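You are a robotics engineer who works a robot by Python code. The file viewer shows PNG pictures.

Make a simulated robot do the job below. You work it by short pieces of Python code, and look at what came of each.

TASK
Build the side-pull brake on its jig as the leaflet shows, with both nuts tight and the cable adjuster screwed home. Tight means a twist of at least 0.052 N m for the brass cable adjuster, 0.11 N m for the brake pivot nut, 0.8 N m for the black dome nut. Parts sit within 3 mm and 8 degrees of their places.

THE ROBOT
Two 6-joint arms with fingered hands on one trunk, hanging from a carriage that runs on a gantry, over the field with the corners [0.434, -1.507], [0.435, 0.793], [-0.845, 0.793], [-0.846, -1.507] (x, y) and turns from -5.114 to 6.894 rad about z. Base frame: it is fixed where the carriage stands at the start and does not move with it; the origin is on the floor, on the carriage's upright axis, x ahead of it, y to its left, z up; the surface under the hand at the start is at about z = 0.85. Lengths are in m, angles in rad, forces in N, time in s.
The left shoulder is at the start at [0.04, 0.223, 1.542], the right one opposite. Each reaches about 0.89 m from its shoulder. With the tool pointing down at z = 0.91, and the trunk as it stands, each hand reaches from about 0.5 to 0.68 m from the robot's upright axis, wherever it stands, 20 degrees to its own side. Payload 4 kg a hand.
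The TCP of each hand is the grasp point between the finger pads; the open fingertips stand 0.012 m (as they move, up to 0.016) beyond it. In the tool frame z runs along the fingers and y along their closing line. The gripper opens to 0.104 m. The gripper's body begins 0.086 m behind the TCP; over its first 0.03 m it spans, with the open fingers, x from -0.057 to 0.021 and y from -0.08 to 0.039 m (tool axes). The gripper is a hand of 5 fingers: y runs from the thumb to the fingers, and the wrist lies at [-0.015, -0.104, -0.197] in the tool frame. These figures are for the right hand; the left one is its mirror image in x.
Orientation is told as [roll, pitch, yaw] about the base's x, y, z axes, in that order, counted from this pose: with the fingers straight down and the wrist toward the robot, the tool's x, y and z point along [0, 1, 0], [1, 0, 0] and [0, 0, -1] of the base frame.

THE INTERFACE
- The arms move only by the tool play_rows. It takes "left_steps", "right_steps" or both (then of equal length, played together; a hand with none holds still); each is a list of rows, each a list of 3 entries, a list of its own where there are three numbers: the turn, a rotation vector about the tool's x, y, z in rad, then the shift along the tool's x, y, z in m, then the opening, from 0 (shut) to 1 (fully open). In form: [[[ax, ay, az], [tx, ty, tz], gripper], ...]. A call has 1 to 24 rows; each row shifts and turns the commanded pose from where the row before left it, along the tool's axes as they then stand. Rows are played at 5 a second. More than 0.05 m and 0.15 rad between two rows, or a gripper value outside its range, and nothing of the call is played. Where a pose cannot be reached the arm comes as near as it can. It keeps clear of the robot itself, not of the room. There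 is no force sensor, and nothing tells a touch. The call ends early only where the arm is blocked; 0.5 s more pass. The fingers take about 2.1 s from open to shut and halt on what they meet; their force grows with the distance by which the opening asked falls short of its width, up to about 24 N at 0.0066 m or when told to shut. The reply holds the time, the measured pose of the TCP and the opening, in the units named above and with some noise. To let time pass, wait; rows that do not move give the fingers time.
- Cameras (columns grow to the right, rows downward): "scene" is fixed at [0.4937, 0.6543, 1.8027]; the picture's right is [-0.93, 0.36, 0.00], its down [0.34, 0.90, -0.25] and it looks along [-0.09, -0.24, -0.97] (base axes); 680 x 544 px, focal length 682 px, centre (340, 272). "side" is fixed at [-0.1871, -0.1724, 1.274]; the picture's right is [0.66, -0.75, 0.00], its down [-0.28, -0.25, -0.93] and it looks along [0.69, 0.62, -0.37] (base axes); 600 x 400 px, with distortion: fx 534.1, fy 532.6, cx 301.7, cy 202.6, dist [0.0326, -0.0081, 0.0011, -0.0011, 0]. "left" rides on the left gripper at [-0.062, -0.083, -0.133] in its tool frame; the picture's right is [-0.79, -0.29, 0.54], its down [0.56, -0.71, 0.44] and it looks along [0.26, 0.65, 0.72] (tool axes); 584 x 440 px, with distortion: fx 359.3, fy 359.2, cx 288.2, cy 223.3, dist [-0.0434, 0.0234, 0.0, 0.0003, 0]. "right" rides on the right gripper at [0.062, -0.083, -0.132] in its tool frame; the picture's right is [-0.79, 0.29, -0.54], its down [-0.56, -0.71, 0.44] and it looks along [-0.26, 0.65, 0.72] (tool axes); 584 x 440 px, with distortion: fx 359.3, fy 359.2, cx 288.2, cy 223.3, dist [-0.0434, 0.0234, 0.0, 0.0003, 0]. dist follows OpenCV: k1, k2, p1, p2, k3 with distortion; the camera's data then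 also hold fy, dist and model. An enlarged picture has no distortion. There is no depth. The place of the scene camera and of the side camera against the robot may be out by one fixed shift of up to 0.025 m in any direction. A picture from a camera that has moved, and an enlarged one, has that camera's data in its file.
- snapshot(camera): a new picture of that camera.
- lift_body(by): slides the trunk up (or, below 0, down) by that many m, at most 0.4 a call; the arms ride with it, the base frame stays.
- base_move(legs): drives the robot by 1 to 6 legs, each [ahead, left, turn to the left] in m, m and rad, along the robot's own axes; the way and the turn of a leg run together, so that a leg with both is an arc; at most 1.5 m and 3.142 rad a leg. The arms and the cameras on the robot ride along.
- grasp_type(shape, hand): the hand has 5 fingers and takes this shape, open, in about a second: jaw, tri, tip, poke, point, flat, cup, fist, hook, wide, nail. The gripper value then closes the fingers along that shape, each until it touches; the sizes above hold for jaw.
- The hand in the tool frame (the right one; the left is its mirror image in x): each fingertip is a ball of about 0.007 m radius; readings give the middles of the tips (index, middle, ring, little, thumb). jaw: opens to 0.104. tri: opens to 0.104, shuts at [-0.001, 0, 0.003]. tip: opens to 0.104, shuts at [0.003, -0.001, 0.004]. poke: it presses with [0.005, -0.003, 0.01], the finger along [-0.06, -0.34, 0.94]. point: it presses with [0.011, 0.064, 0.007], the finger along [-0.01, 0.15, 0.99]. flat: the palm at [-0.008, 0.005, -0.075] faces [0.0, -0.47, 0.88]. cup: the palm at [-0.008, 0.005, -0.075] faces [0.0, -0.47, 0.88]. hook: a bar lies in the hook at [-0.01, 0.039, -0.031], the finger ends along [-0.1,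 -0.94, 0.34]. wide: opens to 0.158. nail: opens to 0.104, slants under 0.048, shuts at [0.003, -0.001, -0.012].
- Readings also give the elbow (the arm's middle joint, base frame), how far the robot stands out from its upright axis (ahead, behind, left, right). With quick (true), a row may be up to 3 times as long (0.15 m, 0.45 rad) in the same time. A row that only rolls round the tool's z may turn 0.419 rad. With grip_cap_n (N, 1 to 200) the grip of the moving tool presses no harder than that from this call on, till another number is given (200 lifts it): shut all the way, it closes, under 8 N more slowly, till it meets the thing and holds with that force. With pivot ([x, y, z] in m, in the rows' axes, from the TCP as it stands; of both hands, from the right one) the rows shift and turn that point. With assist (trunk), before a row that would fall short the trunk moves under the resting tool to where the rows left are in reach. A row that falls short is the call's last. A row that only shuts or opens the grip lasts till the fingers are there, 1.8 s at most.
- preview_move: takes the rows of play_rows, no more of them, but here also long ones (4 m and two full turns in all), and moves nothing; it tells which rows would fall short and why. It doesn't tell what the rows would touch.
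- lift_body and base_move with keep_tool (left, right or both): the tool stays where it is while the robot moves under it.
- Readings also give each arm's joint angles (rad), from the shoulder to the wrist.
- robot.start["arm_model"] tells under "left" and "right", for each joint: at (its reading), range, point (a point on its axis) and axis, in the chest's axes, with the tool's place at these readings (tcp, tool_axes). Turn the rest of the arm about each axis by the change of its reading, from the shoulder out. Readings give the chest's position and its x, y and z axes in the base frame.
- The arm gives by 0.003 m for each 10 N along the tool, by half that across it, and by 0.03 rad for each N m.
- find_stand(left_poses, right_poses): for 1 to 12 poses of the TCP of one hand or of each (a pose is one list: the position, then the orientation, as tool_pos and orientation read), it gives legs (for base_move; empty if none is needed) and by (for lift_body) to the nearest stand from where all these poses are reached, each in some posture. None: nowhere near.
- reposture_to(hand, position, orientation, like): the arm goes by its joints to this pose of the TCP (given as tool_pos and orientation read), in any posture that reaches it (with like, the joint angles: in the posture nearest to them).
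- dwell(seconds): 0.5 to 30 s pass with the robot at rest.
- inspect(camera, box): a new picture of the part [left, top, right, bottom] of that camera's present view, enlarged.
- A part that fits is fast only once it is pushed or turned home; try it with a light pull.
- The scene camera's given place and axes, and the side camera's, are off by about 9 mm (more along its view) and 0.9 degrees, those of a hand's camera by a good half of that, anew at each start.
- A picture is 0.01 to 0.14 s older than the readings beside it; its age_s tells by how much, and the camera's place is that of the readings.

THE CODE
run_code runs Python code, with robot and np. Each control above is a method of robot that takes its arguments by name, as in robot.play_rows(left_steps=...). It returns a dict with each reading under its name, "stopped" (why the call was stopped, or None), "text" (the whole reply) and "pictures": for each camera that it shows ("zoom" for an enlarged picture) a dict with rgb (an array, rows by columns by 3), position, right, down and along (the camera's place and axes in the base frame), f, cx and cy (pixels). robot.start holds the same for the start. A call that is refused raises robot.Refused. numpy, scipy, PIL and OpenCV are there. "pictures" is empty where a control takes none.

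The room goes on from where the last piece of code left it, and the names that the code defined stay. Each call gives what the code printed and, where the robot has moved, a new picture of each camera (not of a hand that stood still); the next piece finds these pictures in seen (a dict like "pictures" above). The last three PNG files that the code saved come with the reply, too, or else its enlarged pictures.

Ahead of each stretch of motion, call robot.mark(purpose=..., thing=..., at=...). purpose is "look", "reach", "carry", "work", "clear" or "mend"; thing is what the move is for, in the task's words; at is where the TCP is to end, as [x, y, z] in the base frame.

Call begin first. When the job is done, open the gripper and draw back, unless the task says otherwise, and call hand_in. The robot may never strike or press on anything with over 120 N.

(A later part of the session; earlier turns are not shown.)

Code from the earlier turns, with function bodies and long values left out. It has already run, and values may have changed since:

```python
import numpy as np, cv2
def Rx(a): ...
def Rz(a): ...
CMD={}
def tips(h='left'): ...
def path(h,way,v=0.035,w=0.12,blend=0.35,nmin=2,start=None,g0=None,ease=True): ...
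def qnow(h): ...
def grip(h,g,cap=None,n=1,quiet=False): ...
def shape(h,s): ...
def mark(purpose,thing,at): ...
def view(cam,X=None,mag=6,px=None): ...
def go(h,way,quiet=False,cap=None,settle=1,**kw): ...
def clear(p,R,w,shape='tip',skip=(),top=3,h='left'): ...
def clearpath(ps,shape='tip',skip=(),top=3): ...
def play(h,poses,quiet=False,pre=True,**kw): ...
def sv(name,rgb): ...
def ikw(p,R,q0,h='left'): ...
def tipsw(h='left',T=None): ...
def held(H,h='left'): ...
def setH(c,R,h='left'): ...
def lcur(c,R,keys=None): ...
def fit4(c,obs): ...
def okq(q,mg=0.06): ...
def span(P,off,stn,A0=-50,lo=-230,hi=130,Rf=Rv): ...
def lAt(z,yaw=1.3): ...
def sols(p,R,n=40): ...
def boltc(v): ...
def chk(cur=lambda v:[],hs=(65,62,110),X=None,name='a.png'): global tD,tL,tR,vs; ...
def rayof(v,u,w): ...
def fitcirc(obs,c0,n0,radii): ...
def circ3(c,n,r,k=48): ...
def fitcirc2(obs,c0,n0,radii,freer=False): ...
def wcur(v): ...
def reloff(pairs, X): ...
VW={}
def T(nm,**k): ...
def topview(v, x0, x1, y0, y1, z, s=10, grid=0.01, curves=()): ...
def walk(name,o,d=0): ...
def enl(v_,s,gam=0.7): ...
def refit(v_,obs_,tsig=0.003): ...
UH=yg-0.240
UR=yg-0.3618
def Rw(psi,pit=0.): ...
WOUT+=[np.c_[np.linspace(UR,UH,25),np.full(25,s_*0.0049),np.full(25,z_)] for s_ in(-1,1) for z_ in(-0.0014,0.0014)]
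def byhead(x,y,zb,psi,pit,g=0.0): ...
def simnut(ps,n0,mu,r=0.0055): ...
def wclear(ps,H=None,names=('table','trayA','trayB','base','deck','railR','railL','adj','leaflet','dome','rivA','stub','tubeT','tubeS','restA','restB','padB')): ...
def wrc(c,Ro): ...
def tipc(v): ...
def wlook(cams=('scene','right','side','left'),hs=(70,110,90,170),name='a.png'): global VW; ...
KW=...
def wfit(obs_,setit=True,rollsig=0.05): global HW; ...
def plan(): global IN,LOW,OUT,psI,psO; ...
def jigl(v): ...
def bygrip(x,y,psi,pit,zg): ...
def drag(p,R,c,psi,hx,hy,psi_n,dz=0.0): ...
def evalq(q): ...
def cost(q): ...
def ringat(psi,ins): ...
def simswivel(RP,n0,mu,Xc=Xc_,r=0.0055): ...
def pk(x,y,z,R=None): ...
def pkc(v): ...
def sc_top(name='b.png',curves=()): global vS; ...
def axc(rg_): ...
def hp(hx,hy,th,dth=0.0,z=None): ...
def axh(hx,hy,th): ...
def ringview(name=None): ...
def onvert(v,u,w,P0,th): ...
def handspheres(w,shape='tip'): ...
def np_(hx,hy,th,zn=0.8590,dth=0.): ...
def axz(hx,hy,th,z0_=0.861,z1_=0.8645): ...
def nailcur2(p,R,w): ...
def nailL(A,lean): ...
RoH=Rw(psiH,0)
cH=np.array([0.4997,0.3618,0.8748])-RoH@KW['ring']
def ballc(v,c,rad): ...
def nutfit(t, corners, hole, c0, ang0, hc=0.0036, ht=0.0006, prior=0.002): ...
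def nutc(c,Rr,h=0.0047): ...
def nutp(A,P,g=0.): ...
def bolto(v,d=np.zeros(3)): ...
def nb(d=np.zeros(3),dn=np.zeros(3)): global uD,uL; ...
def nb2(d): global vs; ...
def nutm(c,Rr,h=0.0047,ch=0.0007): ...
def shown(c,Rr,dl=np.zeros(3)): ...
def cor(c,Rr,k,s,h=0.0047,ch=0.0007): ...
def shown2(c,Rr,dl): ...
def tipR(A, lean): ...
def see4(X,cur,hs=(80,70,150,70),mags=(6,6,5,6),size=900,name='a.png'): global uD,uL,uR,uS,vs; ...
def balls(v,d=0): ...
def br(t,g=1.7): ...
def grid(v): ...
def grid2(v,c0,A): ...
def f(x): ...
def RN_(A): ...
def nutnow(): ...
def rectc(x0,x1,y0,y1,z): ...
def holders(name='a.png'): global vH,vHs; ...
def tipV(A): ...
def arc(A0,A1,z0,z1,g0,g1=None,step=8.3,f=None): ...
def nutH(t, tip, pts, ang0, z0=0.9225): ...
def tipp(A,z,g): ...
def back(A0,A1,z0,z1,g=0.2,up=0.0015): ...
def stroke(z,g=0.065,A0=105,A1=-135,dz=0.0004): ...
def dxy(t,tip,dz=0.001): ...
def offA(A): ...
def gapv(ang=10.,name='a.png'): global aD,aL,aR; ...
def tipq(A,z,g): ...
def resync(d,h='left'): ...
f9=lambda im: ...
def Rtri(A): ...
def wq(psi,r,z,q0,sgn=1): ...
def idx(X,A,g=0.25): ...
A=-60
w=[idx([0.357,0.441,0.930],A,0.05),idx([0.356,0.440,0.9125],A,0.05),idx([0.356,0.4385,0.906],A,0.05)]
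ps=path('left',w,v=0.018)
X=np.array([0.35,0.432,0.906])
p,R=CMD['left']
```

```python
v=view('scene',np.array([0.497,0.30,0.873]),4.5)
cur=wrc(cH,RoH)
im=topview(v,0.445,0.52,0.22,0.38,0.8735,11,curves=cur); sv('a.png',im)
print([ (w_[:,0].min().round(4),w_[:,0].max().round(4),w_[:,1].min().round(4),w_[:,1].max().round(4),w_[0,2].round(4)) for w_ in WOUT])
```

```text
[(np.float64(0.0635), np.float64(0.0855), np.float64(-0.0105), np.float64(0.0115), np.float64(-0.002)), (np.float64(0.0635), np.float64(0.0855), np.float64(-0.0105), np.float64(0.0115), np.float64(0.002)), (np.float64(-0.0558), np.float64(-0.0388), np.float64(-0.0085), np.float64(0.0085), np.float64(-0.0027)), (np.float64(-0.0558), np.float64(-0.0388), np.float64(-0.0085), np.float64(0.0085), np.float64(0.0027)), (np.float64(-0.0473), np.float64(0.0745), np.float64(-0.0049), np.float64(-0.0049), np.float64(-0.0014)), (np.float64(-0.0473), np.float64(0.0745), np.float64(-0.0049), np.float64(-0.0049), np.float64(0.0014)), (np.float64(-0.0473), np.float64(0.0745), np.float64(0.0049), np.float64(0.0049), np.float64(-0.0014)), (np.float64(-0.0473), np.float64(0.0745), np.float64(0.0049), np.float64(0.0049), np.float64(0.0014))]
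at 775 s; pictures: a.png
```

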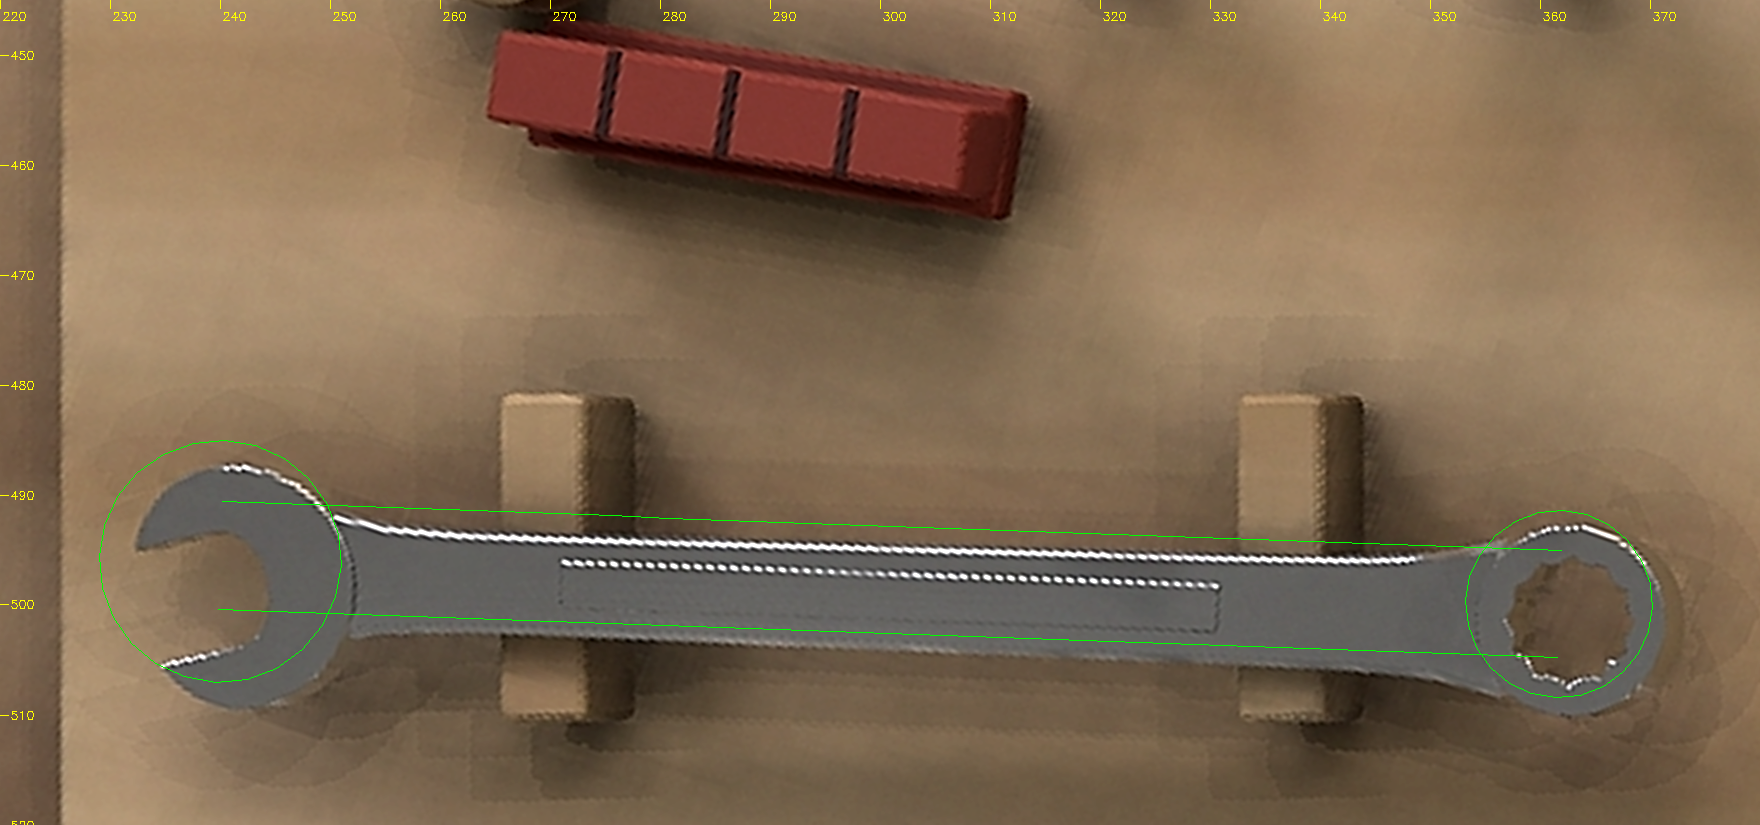

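```python
cW=np.array([0.5014,0.3628,0.872]); psW=-91.5
RoW=Rw(psW); cW0=cW-RoW@[UR,0,0]
gT=cW+RoW@[0.064,0,0]
RT=Rtri(psW+90-0.5)
p,R=CMD['left']
hov=gT+[0,0,0.03]-RT@np.array([0.0015,0,0.003])
w=[(p+[0,0.003,0.008],R,0.05),(p+[0.002,0.002,0.040],R,0.1),(np.array([0.43,0.37,0.955]),Rtri(-20),0.5),(hov+[0,0,0.012],RT,0.8)]
ps=path('left',w); print(len(ps),clearpath(ps[1:],'tip',top=4)); print(clear(hov+[0,0,0.012],RT,0.104,'tri',top=4))
mark('reach','wrench',hov)
r=go('left',w,settle=0)
r=shape('left','tri')
print(tips('left').round(4))
```

```text
11 [(10.0, 'index', 'leaflet', 9), (22.7, 'thumb', 'hD', 0), (23.6, 'index', 'dk3', 0), (23.7, 'index', 'dk4', 0)]
[(-1.2, 'middle', 'leaflet'), (-0.2, 'index', 'leaflet'), (34.9, 'thumb', 'padB'), (36.5, 'thumb', 'tubeS')]
left333 t 778.3 cmd [0.4997 0.2975 0.9171] rpy [-3.   0.1 -1.8] w 0.047 | read-cmd [3.4 0.1 0.9] fk-cmd [ 2.5 -1.9  2.2] rot [-1.  1.  4.] 
[[-0.0112  0.0594  0.0027]
 [ 0.0098  0.0547  0.0039]
 [ 0.0266 -0.008  -0.0548]
 [ 0.0419 -0.0094 -0.0618]
 [-0.0004 -0.0591  0.0018]]
at 780 s; pictures: scene, left, side
```

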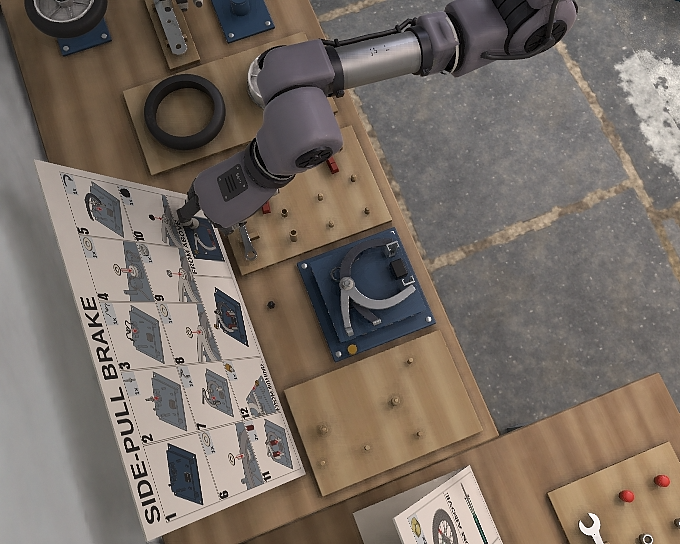

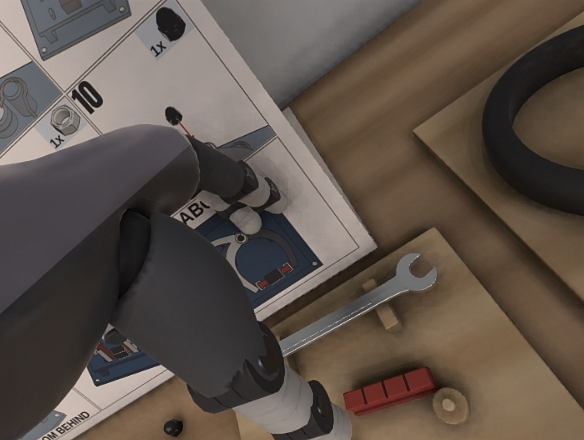

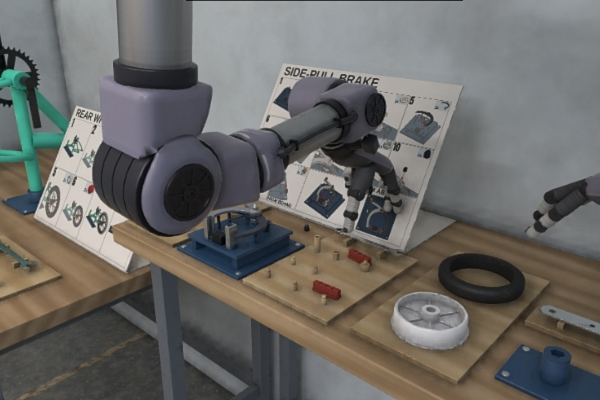

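```python
r=grip('left',0.22,cap=200)
print(tips('left').round(4))
X=gT+[0,0,0.015]; see4(X,lambda v:balls(v)+wrc(cW0,RoW),hs=(280,170,330,220),mags=(3,4,2,3),size=700)
s2=robot.snapshot(camera='scene')['pictures']['scene']['rgb']
d=np.abs(s2[280:530,60:300].astype(int)-S_scene['rgb'][280:530,60:300]).mean(2); print('leaflet diff',d.mean(),np.percentile(d,99))
```

```text
left335 t 784.0 cmd [0.4997 0.2975 0.9171] rpy [-3.   0.1 -1.9] w 0.0229 | read-cmd [1.4 1.1 0.9] fk-cmd [ 1.4 -1.9  1.4] rot [-1.  1.  2.] 
[[-0.0071  0.0177  0.0039]
 [ 0.0098  0.019   0.0033]
 [ 0.0256 -0.0064 -0.0562]
 [ 0.0415 -0.0097 -0.0623]
 [ 0.0001 -0.0168  0.0025]]
leaflet diff 5.502044444444444 20.0
at 784 s; pictures: scene, left, side, a.png
```

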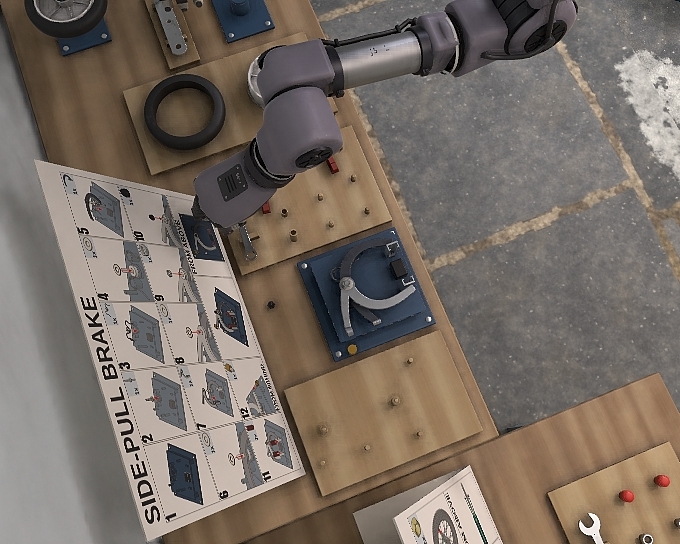

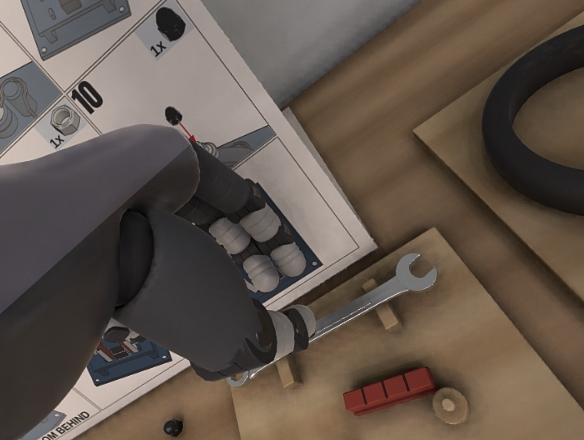

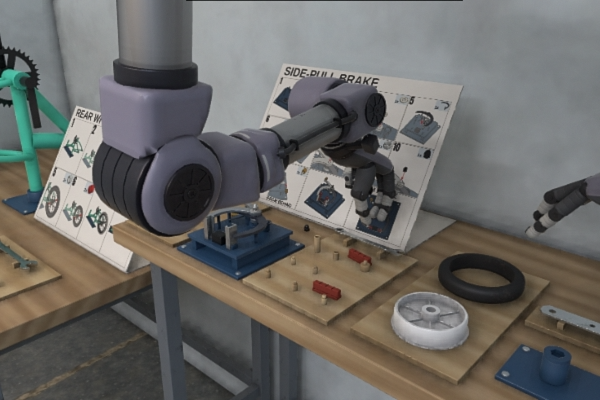

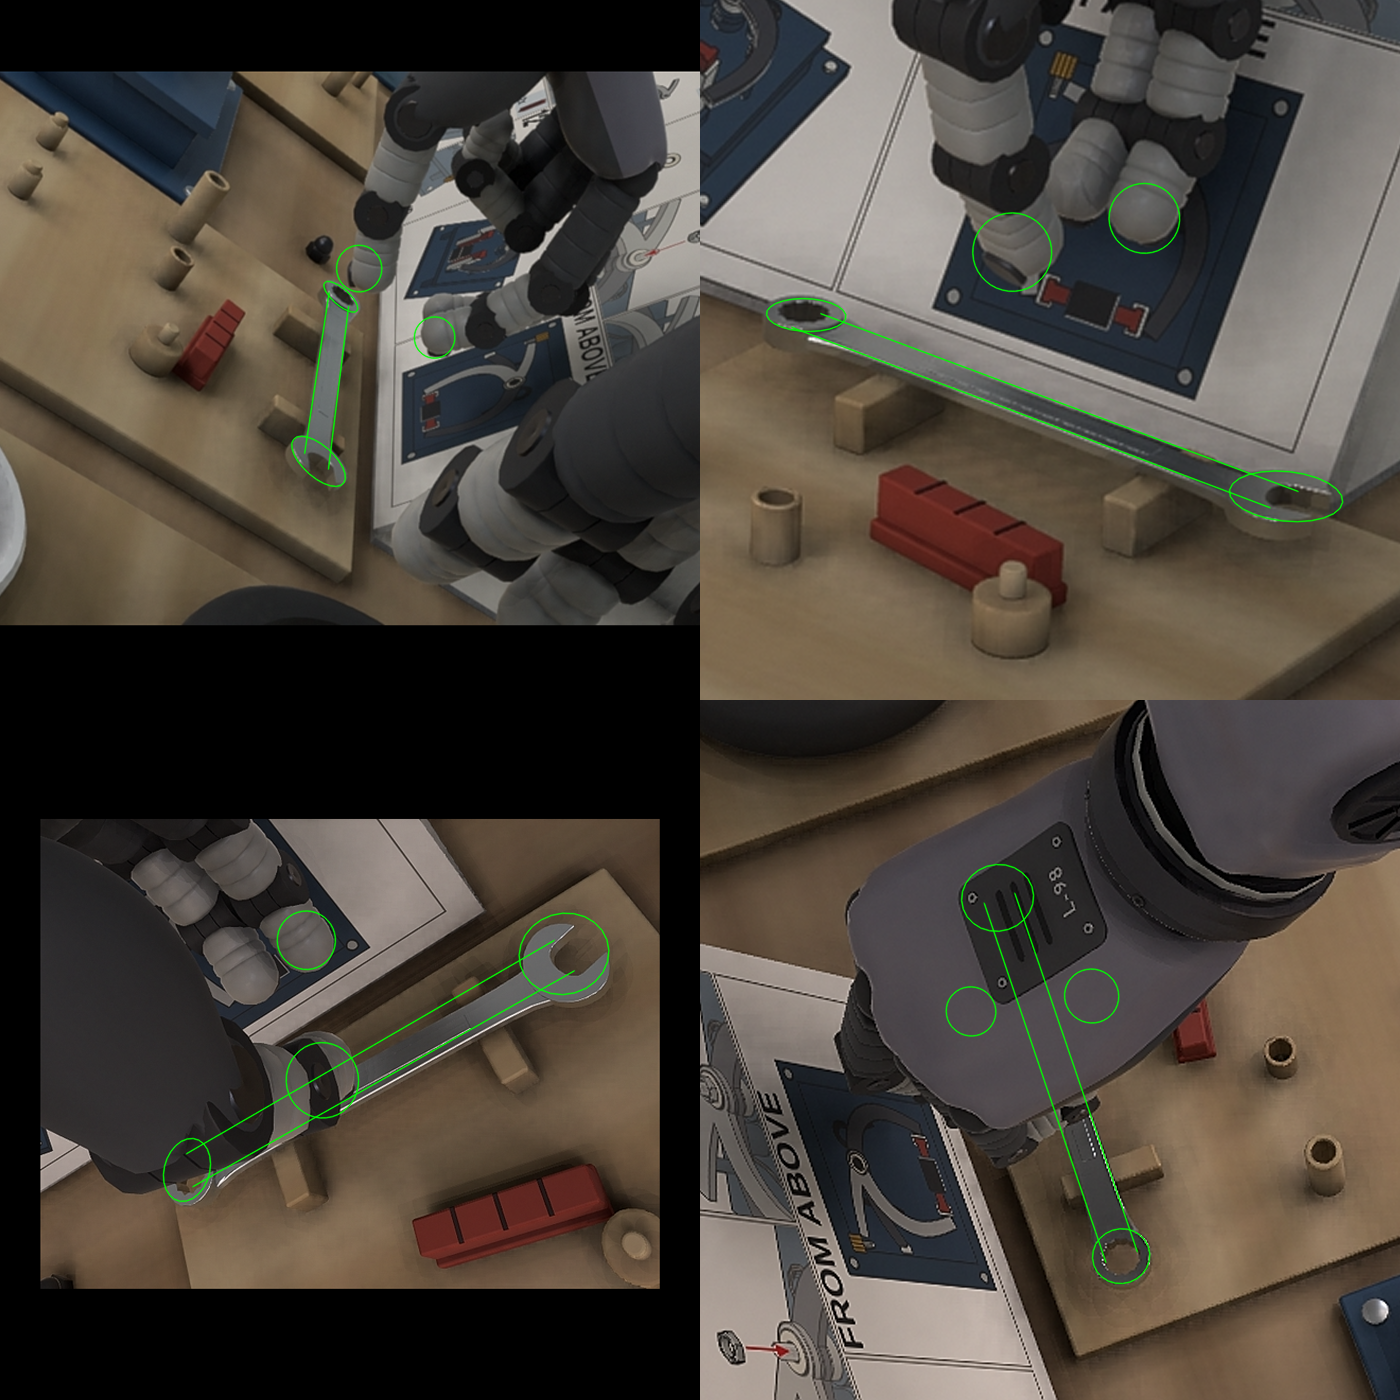

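```python
resync([0.0016,-0.0003,0.001])
TC=np.array([0.0012,-0.0003,0.0033])
pg=gT+[0,0,-0.0025]-RT@TC
w=[(pg+[0,0,0.018],RT,0.22),(pg,RT,0.2)]
ps=path('left',w,v=0.015); print(clearpath(ps,'tri',skip=('wrench',),top=4))
mark('reach','wrench',pg)
r=go('left',w,v=0.015)
print(tips('left').round(4))
X=gT; see4(X,lambda v:balls(v)+wrc(cW0,RoW),hs=(130,80,200,220),mags=(6,6,3,3),size=700)
```

```text
[(1.8, 'middle', 'trayA', 5), (2.4, 'thumb', 'trayA', 5), (2.7, 'index', 'trayA', 5), (9.3, 'thumb', 'padB', 5)]
left336 t 785.8 cmd [0.5    0.2978 0.8729] rpy [-3.   0.1 -1.9] w 0.0218 | read-cmd [-1.   1.1 -0.9] fk-cmd [ 0.5 -1.4  0.1] rot [-1.  1.  2.] 
[[-0.0071  0.0177  0.0039]
 [ 0.0096  0.017   0.004 ]
 [ 0.0265 -0.0068 -0.0551]
 [ 0.0416 -0.0098 -0.0624]
 [ 0.0002 -0.018   0.0032]]
at 786 s; pictures: scene, left, side, a.png
```

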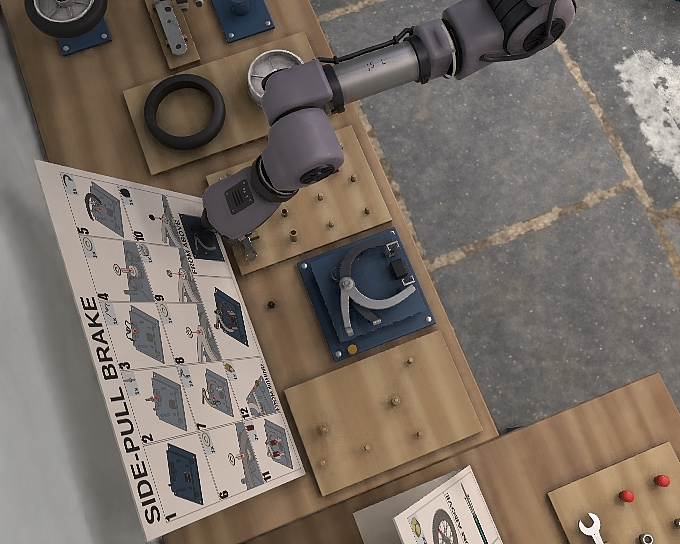

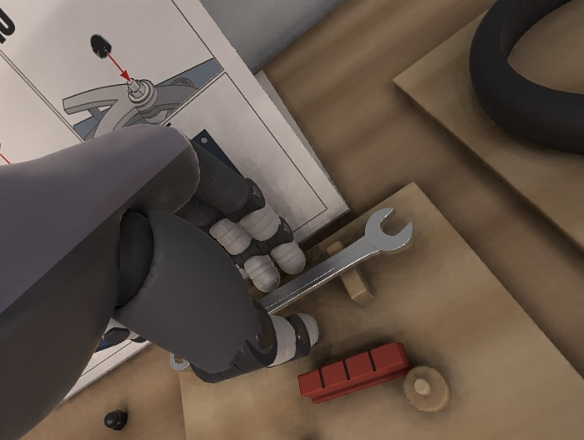

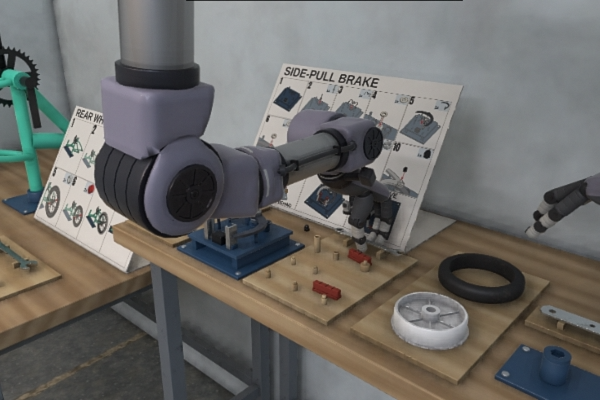

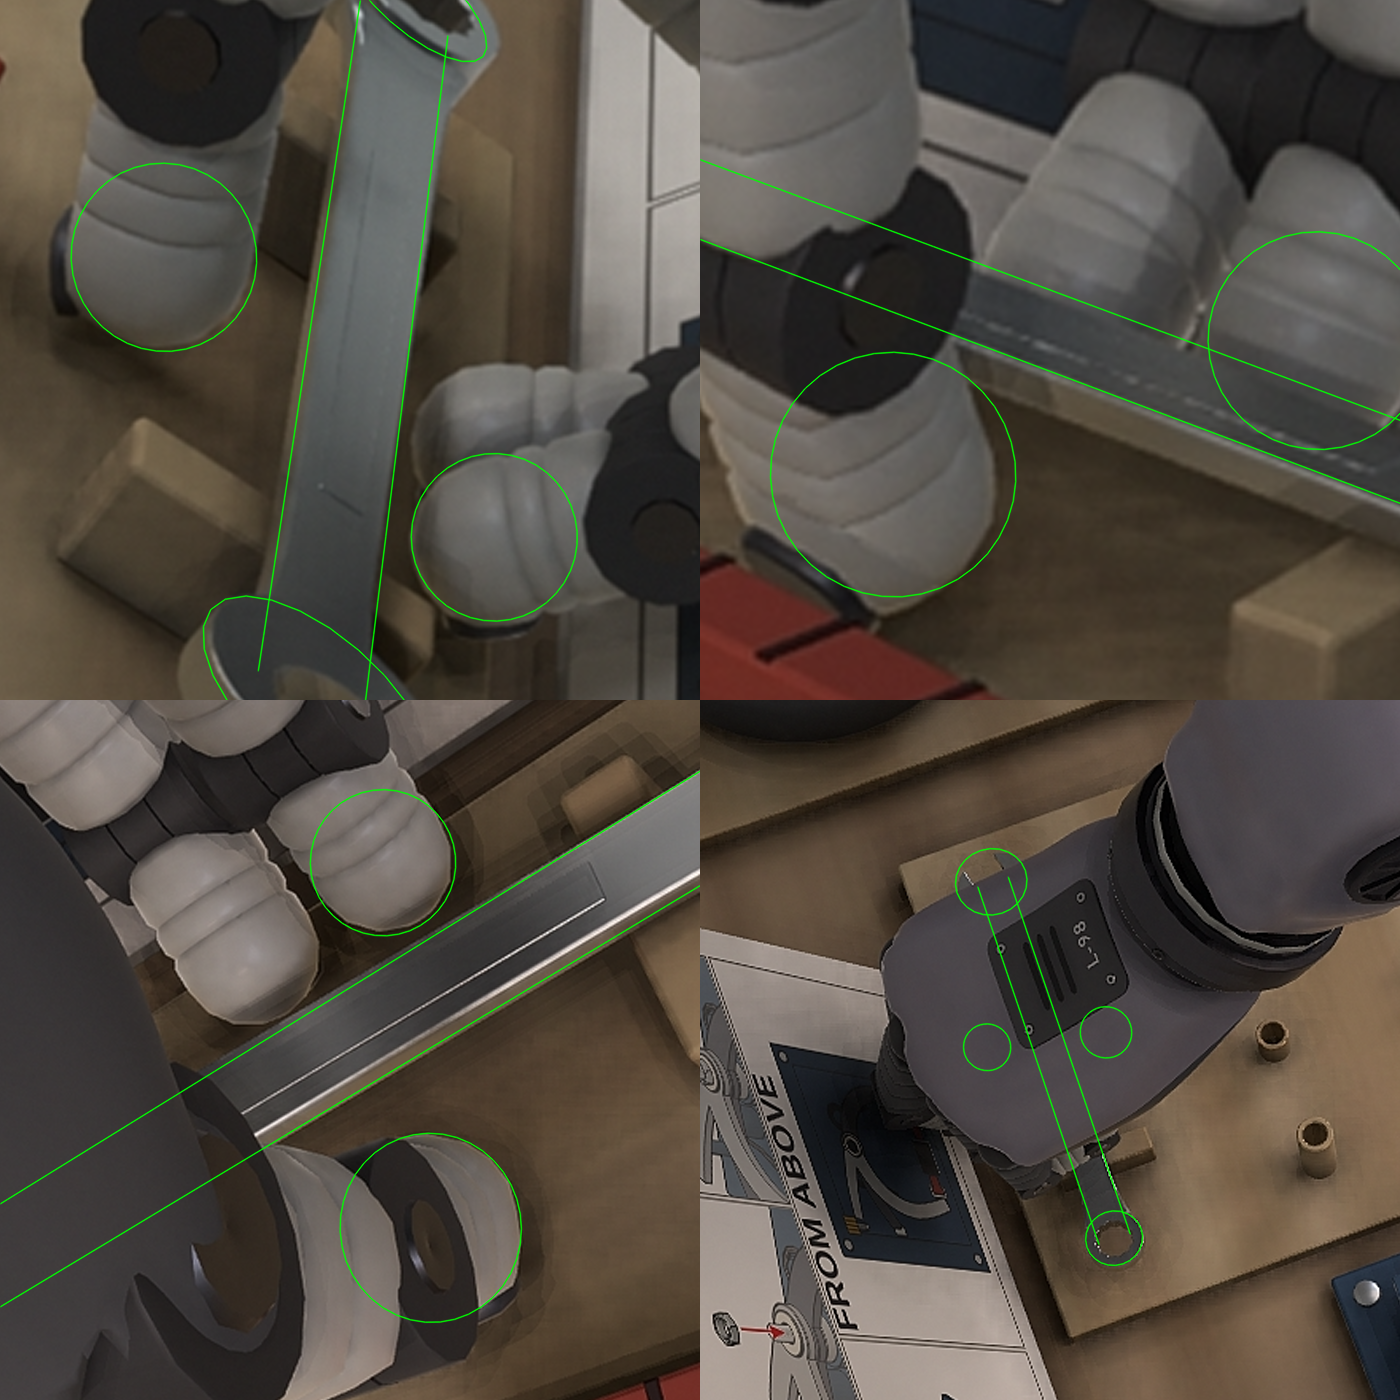

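```python
r=grip('left',0.0,cap=12)
print(tipsw('left')[[0,1,4]].round(4), tips('left')[[0,1,4]].round(4))
X=gT; see4(X,lambda v:balls(v)+wrc(cW0,RoW),hs=(130,80,200,220),mags=(6,6,3,3),size=700)
```

```text
left337 t 787.3 cmd [0.5    0.2978 0.8729] rpy [-3.   0.1 -1.9] w 0.0048 | read-cmd [-1.1  1.1 -0.9] fk-cmd [ 0.5 -1.4  0.1] rot [-1.  1.  2.] 
[[0.5042 0.2922 0.871 ]
 [0.5037 0.3075 0.8699]
 [0.4976 0.298  0.8732]] [[-0.0053  0.0044  0.0021]
 [ 0.01    0.0034  0.0024]
 [ 0.0001 -0.0024 -0.0003]]
at 787 s; pictures: scene, left, side, a.png
```

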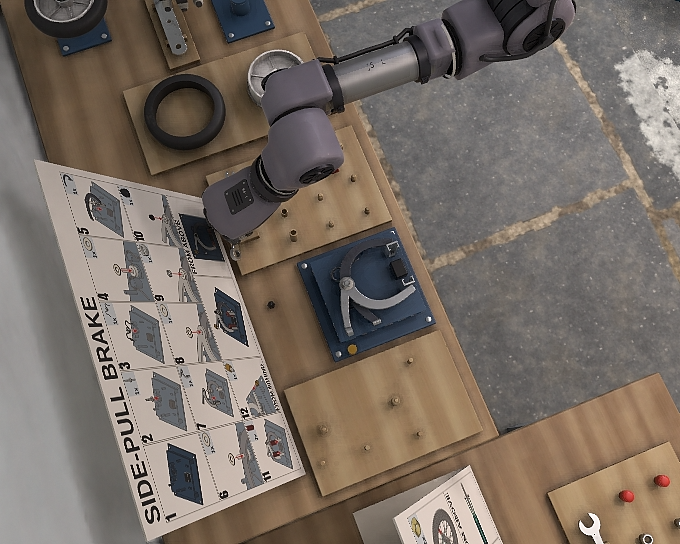

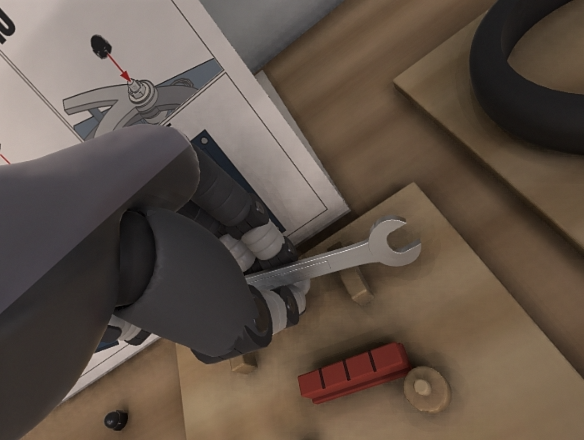

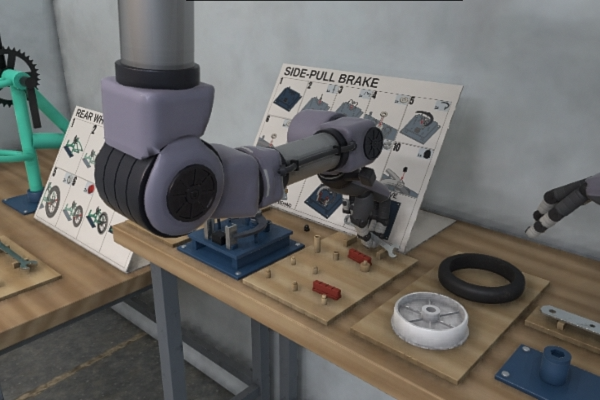

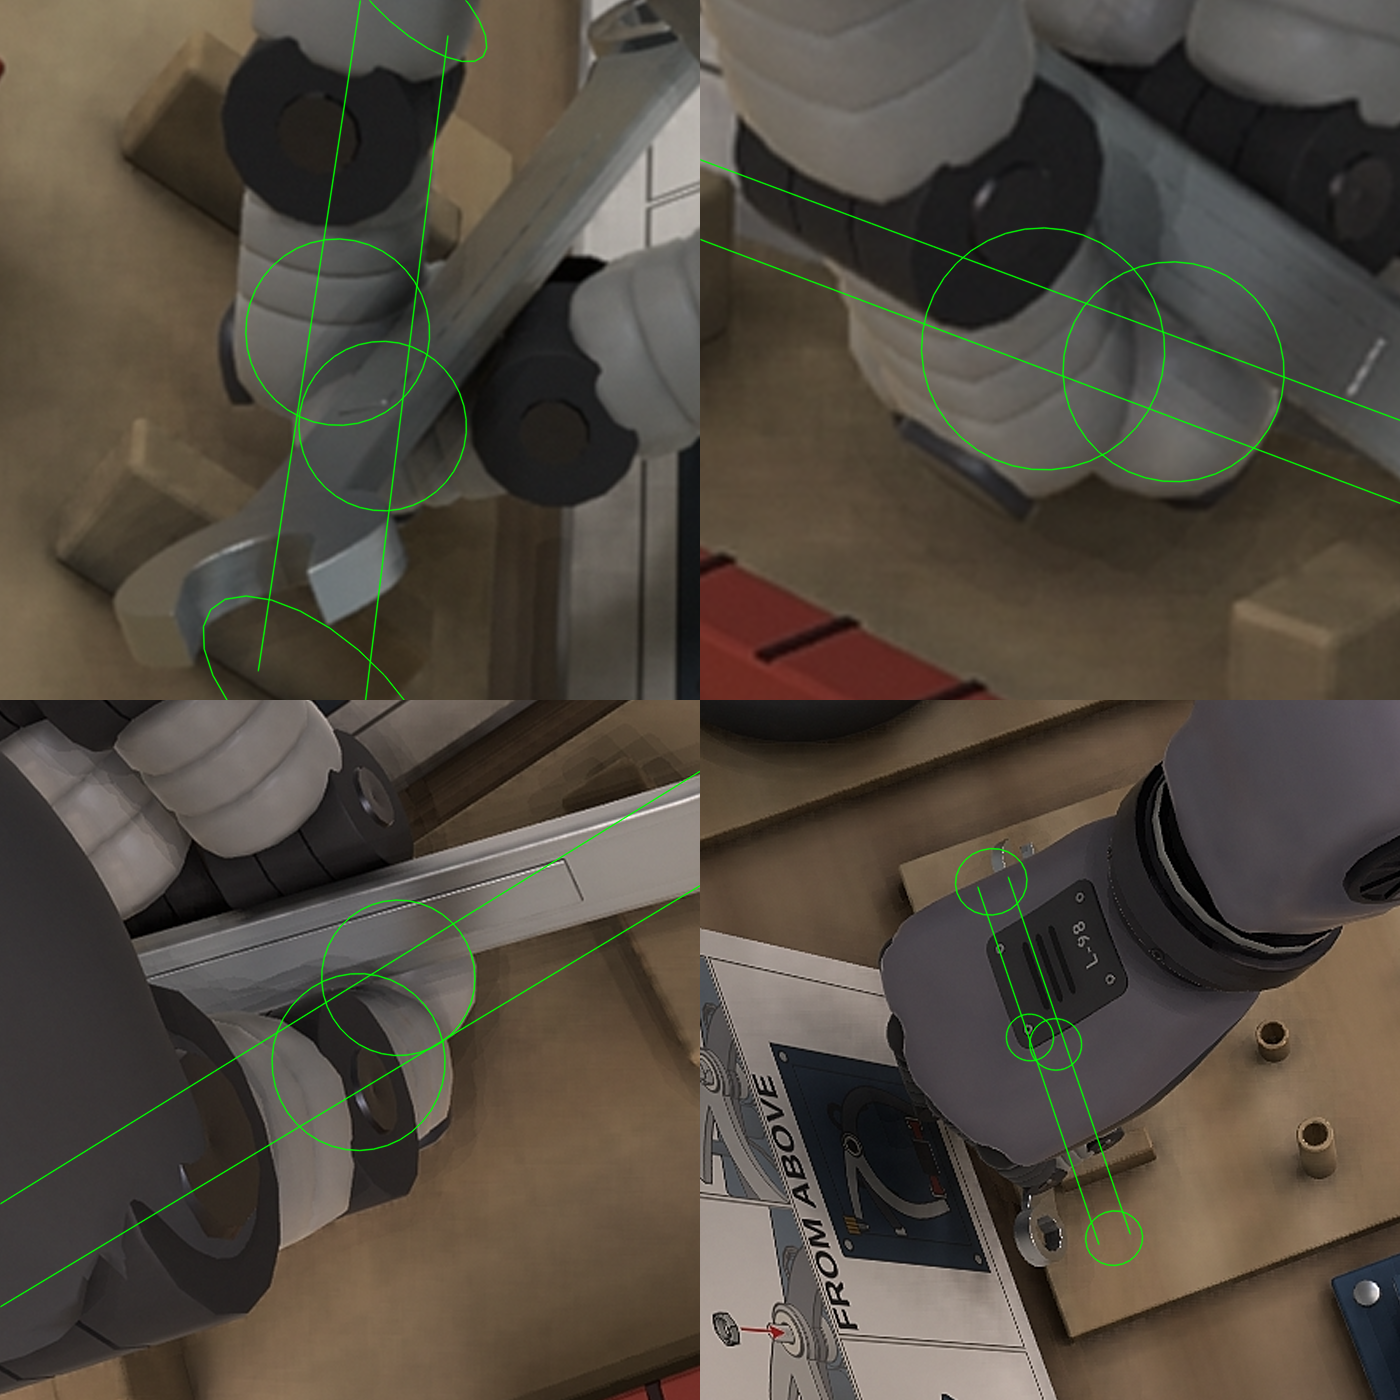

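```python
HW=setH(np.array([0.506,0.313,0.881]),Rw(-100)@Rx(np.radians(40)))
wlook(hs=(70,130,70,170))
for k,v in VW.items(): print(k,v['position'].round(3))
```

```text
('r', 'scene') [0.494 0.654 1.803]
('r', 'right') [ 0.37  -0.132  1.081]
('r', 'side') [-0.187 -0.172  1.274]
('r', 'left') [0.415 0.247 1.006]
('o', 'scene') [0.494 0.654 1.803]
('o', 'right') [ 0.37  -0.132  1.081]
('o', 'side') [-0.187 -0.172  1.274]
('o', 'left') [0.415 0.247 1.006]
at 787 s; pictures: a.png
```

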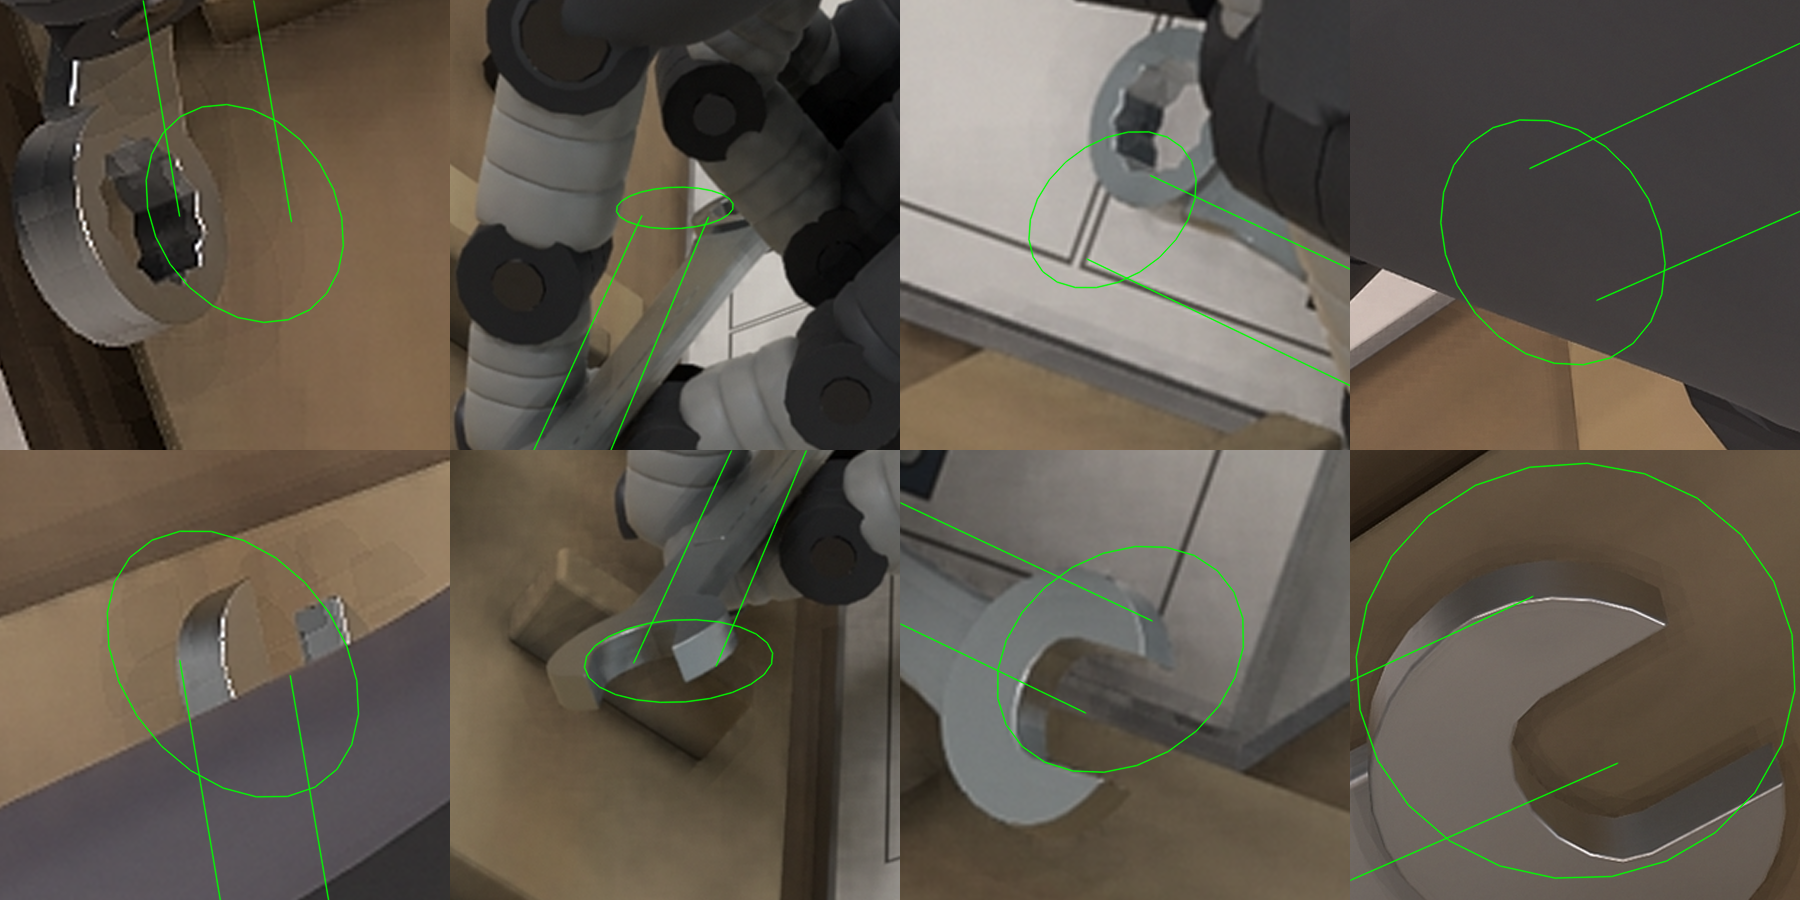

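```python
KW['head']=np.array([UH,0.0005,0.002])
HW=setH(held(HW)[0],Rw(-100)@Rx(np.radians(50)))
wfit([(VW['r','scene'],152,210,'ring'),(VW['r','side'],260,117,'ring'),(VW['o','side'],143,248,'head'),(VW['o','left'],228,322,'head'),(VW['o','right'],188,203,'head')])
wlook(hs=(70,130,70,170))
c,Ro=held(HW)
for u in (0.0745-0.0295,-0.0473+0.026, 0.016): print((c+Ro@[u,0,0]).round(4))
```

```text
res [-0.2  0.5 -0.4 -0.2  1.6  0.1  0.1  0.6 -0.3 -0.6] shift mm [2.9 1.1 3.5] rot deg [-0.1 -0.6 -7.2]
head [0.4895 0.2425 0.8778] ring [0.5212 0.3596 0.8887] grip [0.5089 0.3141 0.8845] pitch 5.1 psi -105.1
HW [ 0.016   0.0083 -0.0124]
[0.4971 0.2709 0.8804]
[0.5144 0.3346 0.8864]
[0.5047 0.2987 0.883 ]
at 787 s; pictures: a.png
```

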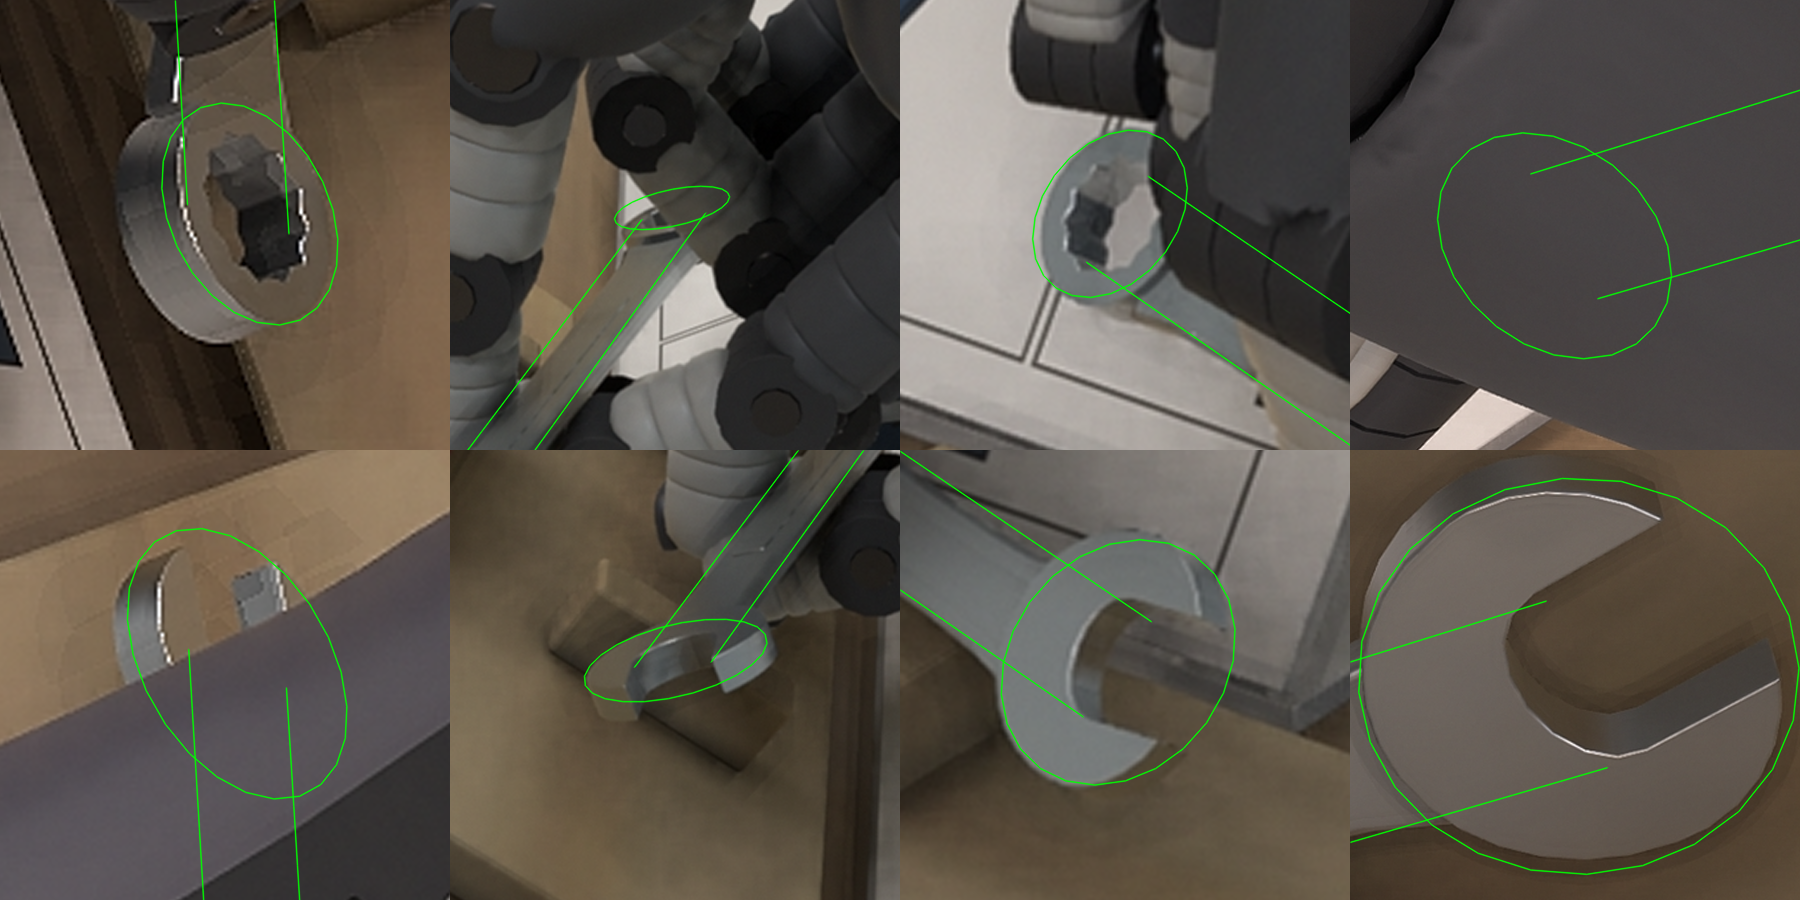

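```python
p,R=CMD['left']
R2=Rz(np.radians(7))@R; p2=p+[-0.0055,0,-0.0015]
mark('mend','wrench',p2)
r=go('left',[(p2,R2,0.0)],v=0.004,w=0.04,settle=1)
r=play('left',[(p2,R2,g) for g in (0.05,0.082,0.114,0.146,0.178,0.21,0.21)],grip_cap_n=200)
print(tipsw('left')[[0,1,4]].round(4))
X=gT; see4(X,lambda v:balls(v)+wrc(cW0,RoW),hs=(200,170,330,220),mags=(4,4,2,3),size=700)
```

```text
left338 t 788.9 cmd [0.4945 0.2978 0.8714] rpy [-3.   0.2  5. ] w 0.002 | read-cmd [-0.5 -0.1 -0.8] fk-cmd [ 0.3 -1.  -0.5] rot [-1.  3. -0.] 
left339 t 791.8 cmd [0.4945 0.2978 0.8714] rpy [-3.   0.1  5. ] w 0.0232 | read-cmd [-0.5  1.8 -0.8] fk-cmd [-0.4 -0.7 -0.4] rot [-1.  1. -0.] 
[[0.5127 0.2925 0.8677]
 [0.5123 0.3096 0.8659]
 [0.4764 0.2952 0.8688]]
at 792 s; pictures: scene, left, side, a.png
```

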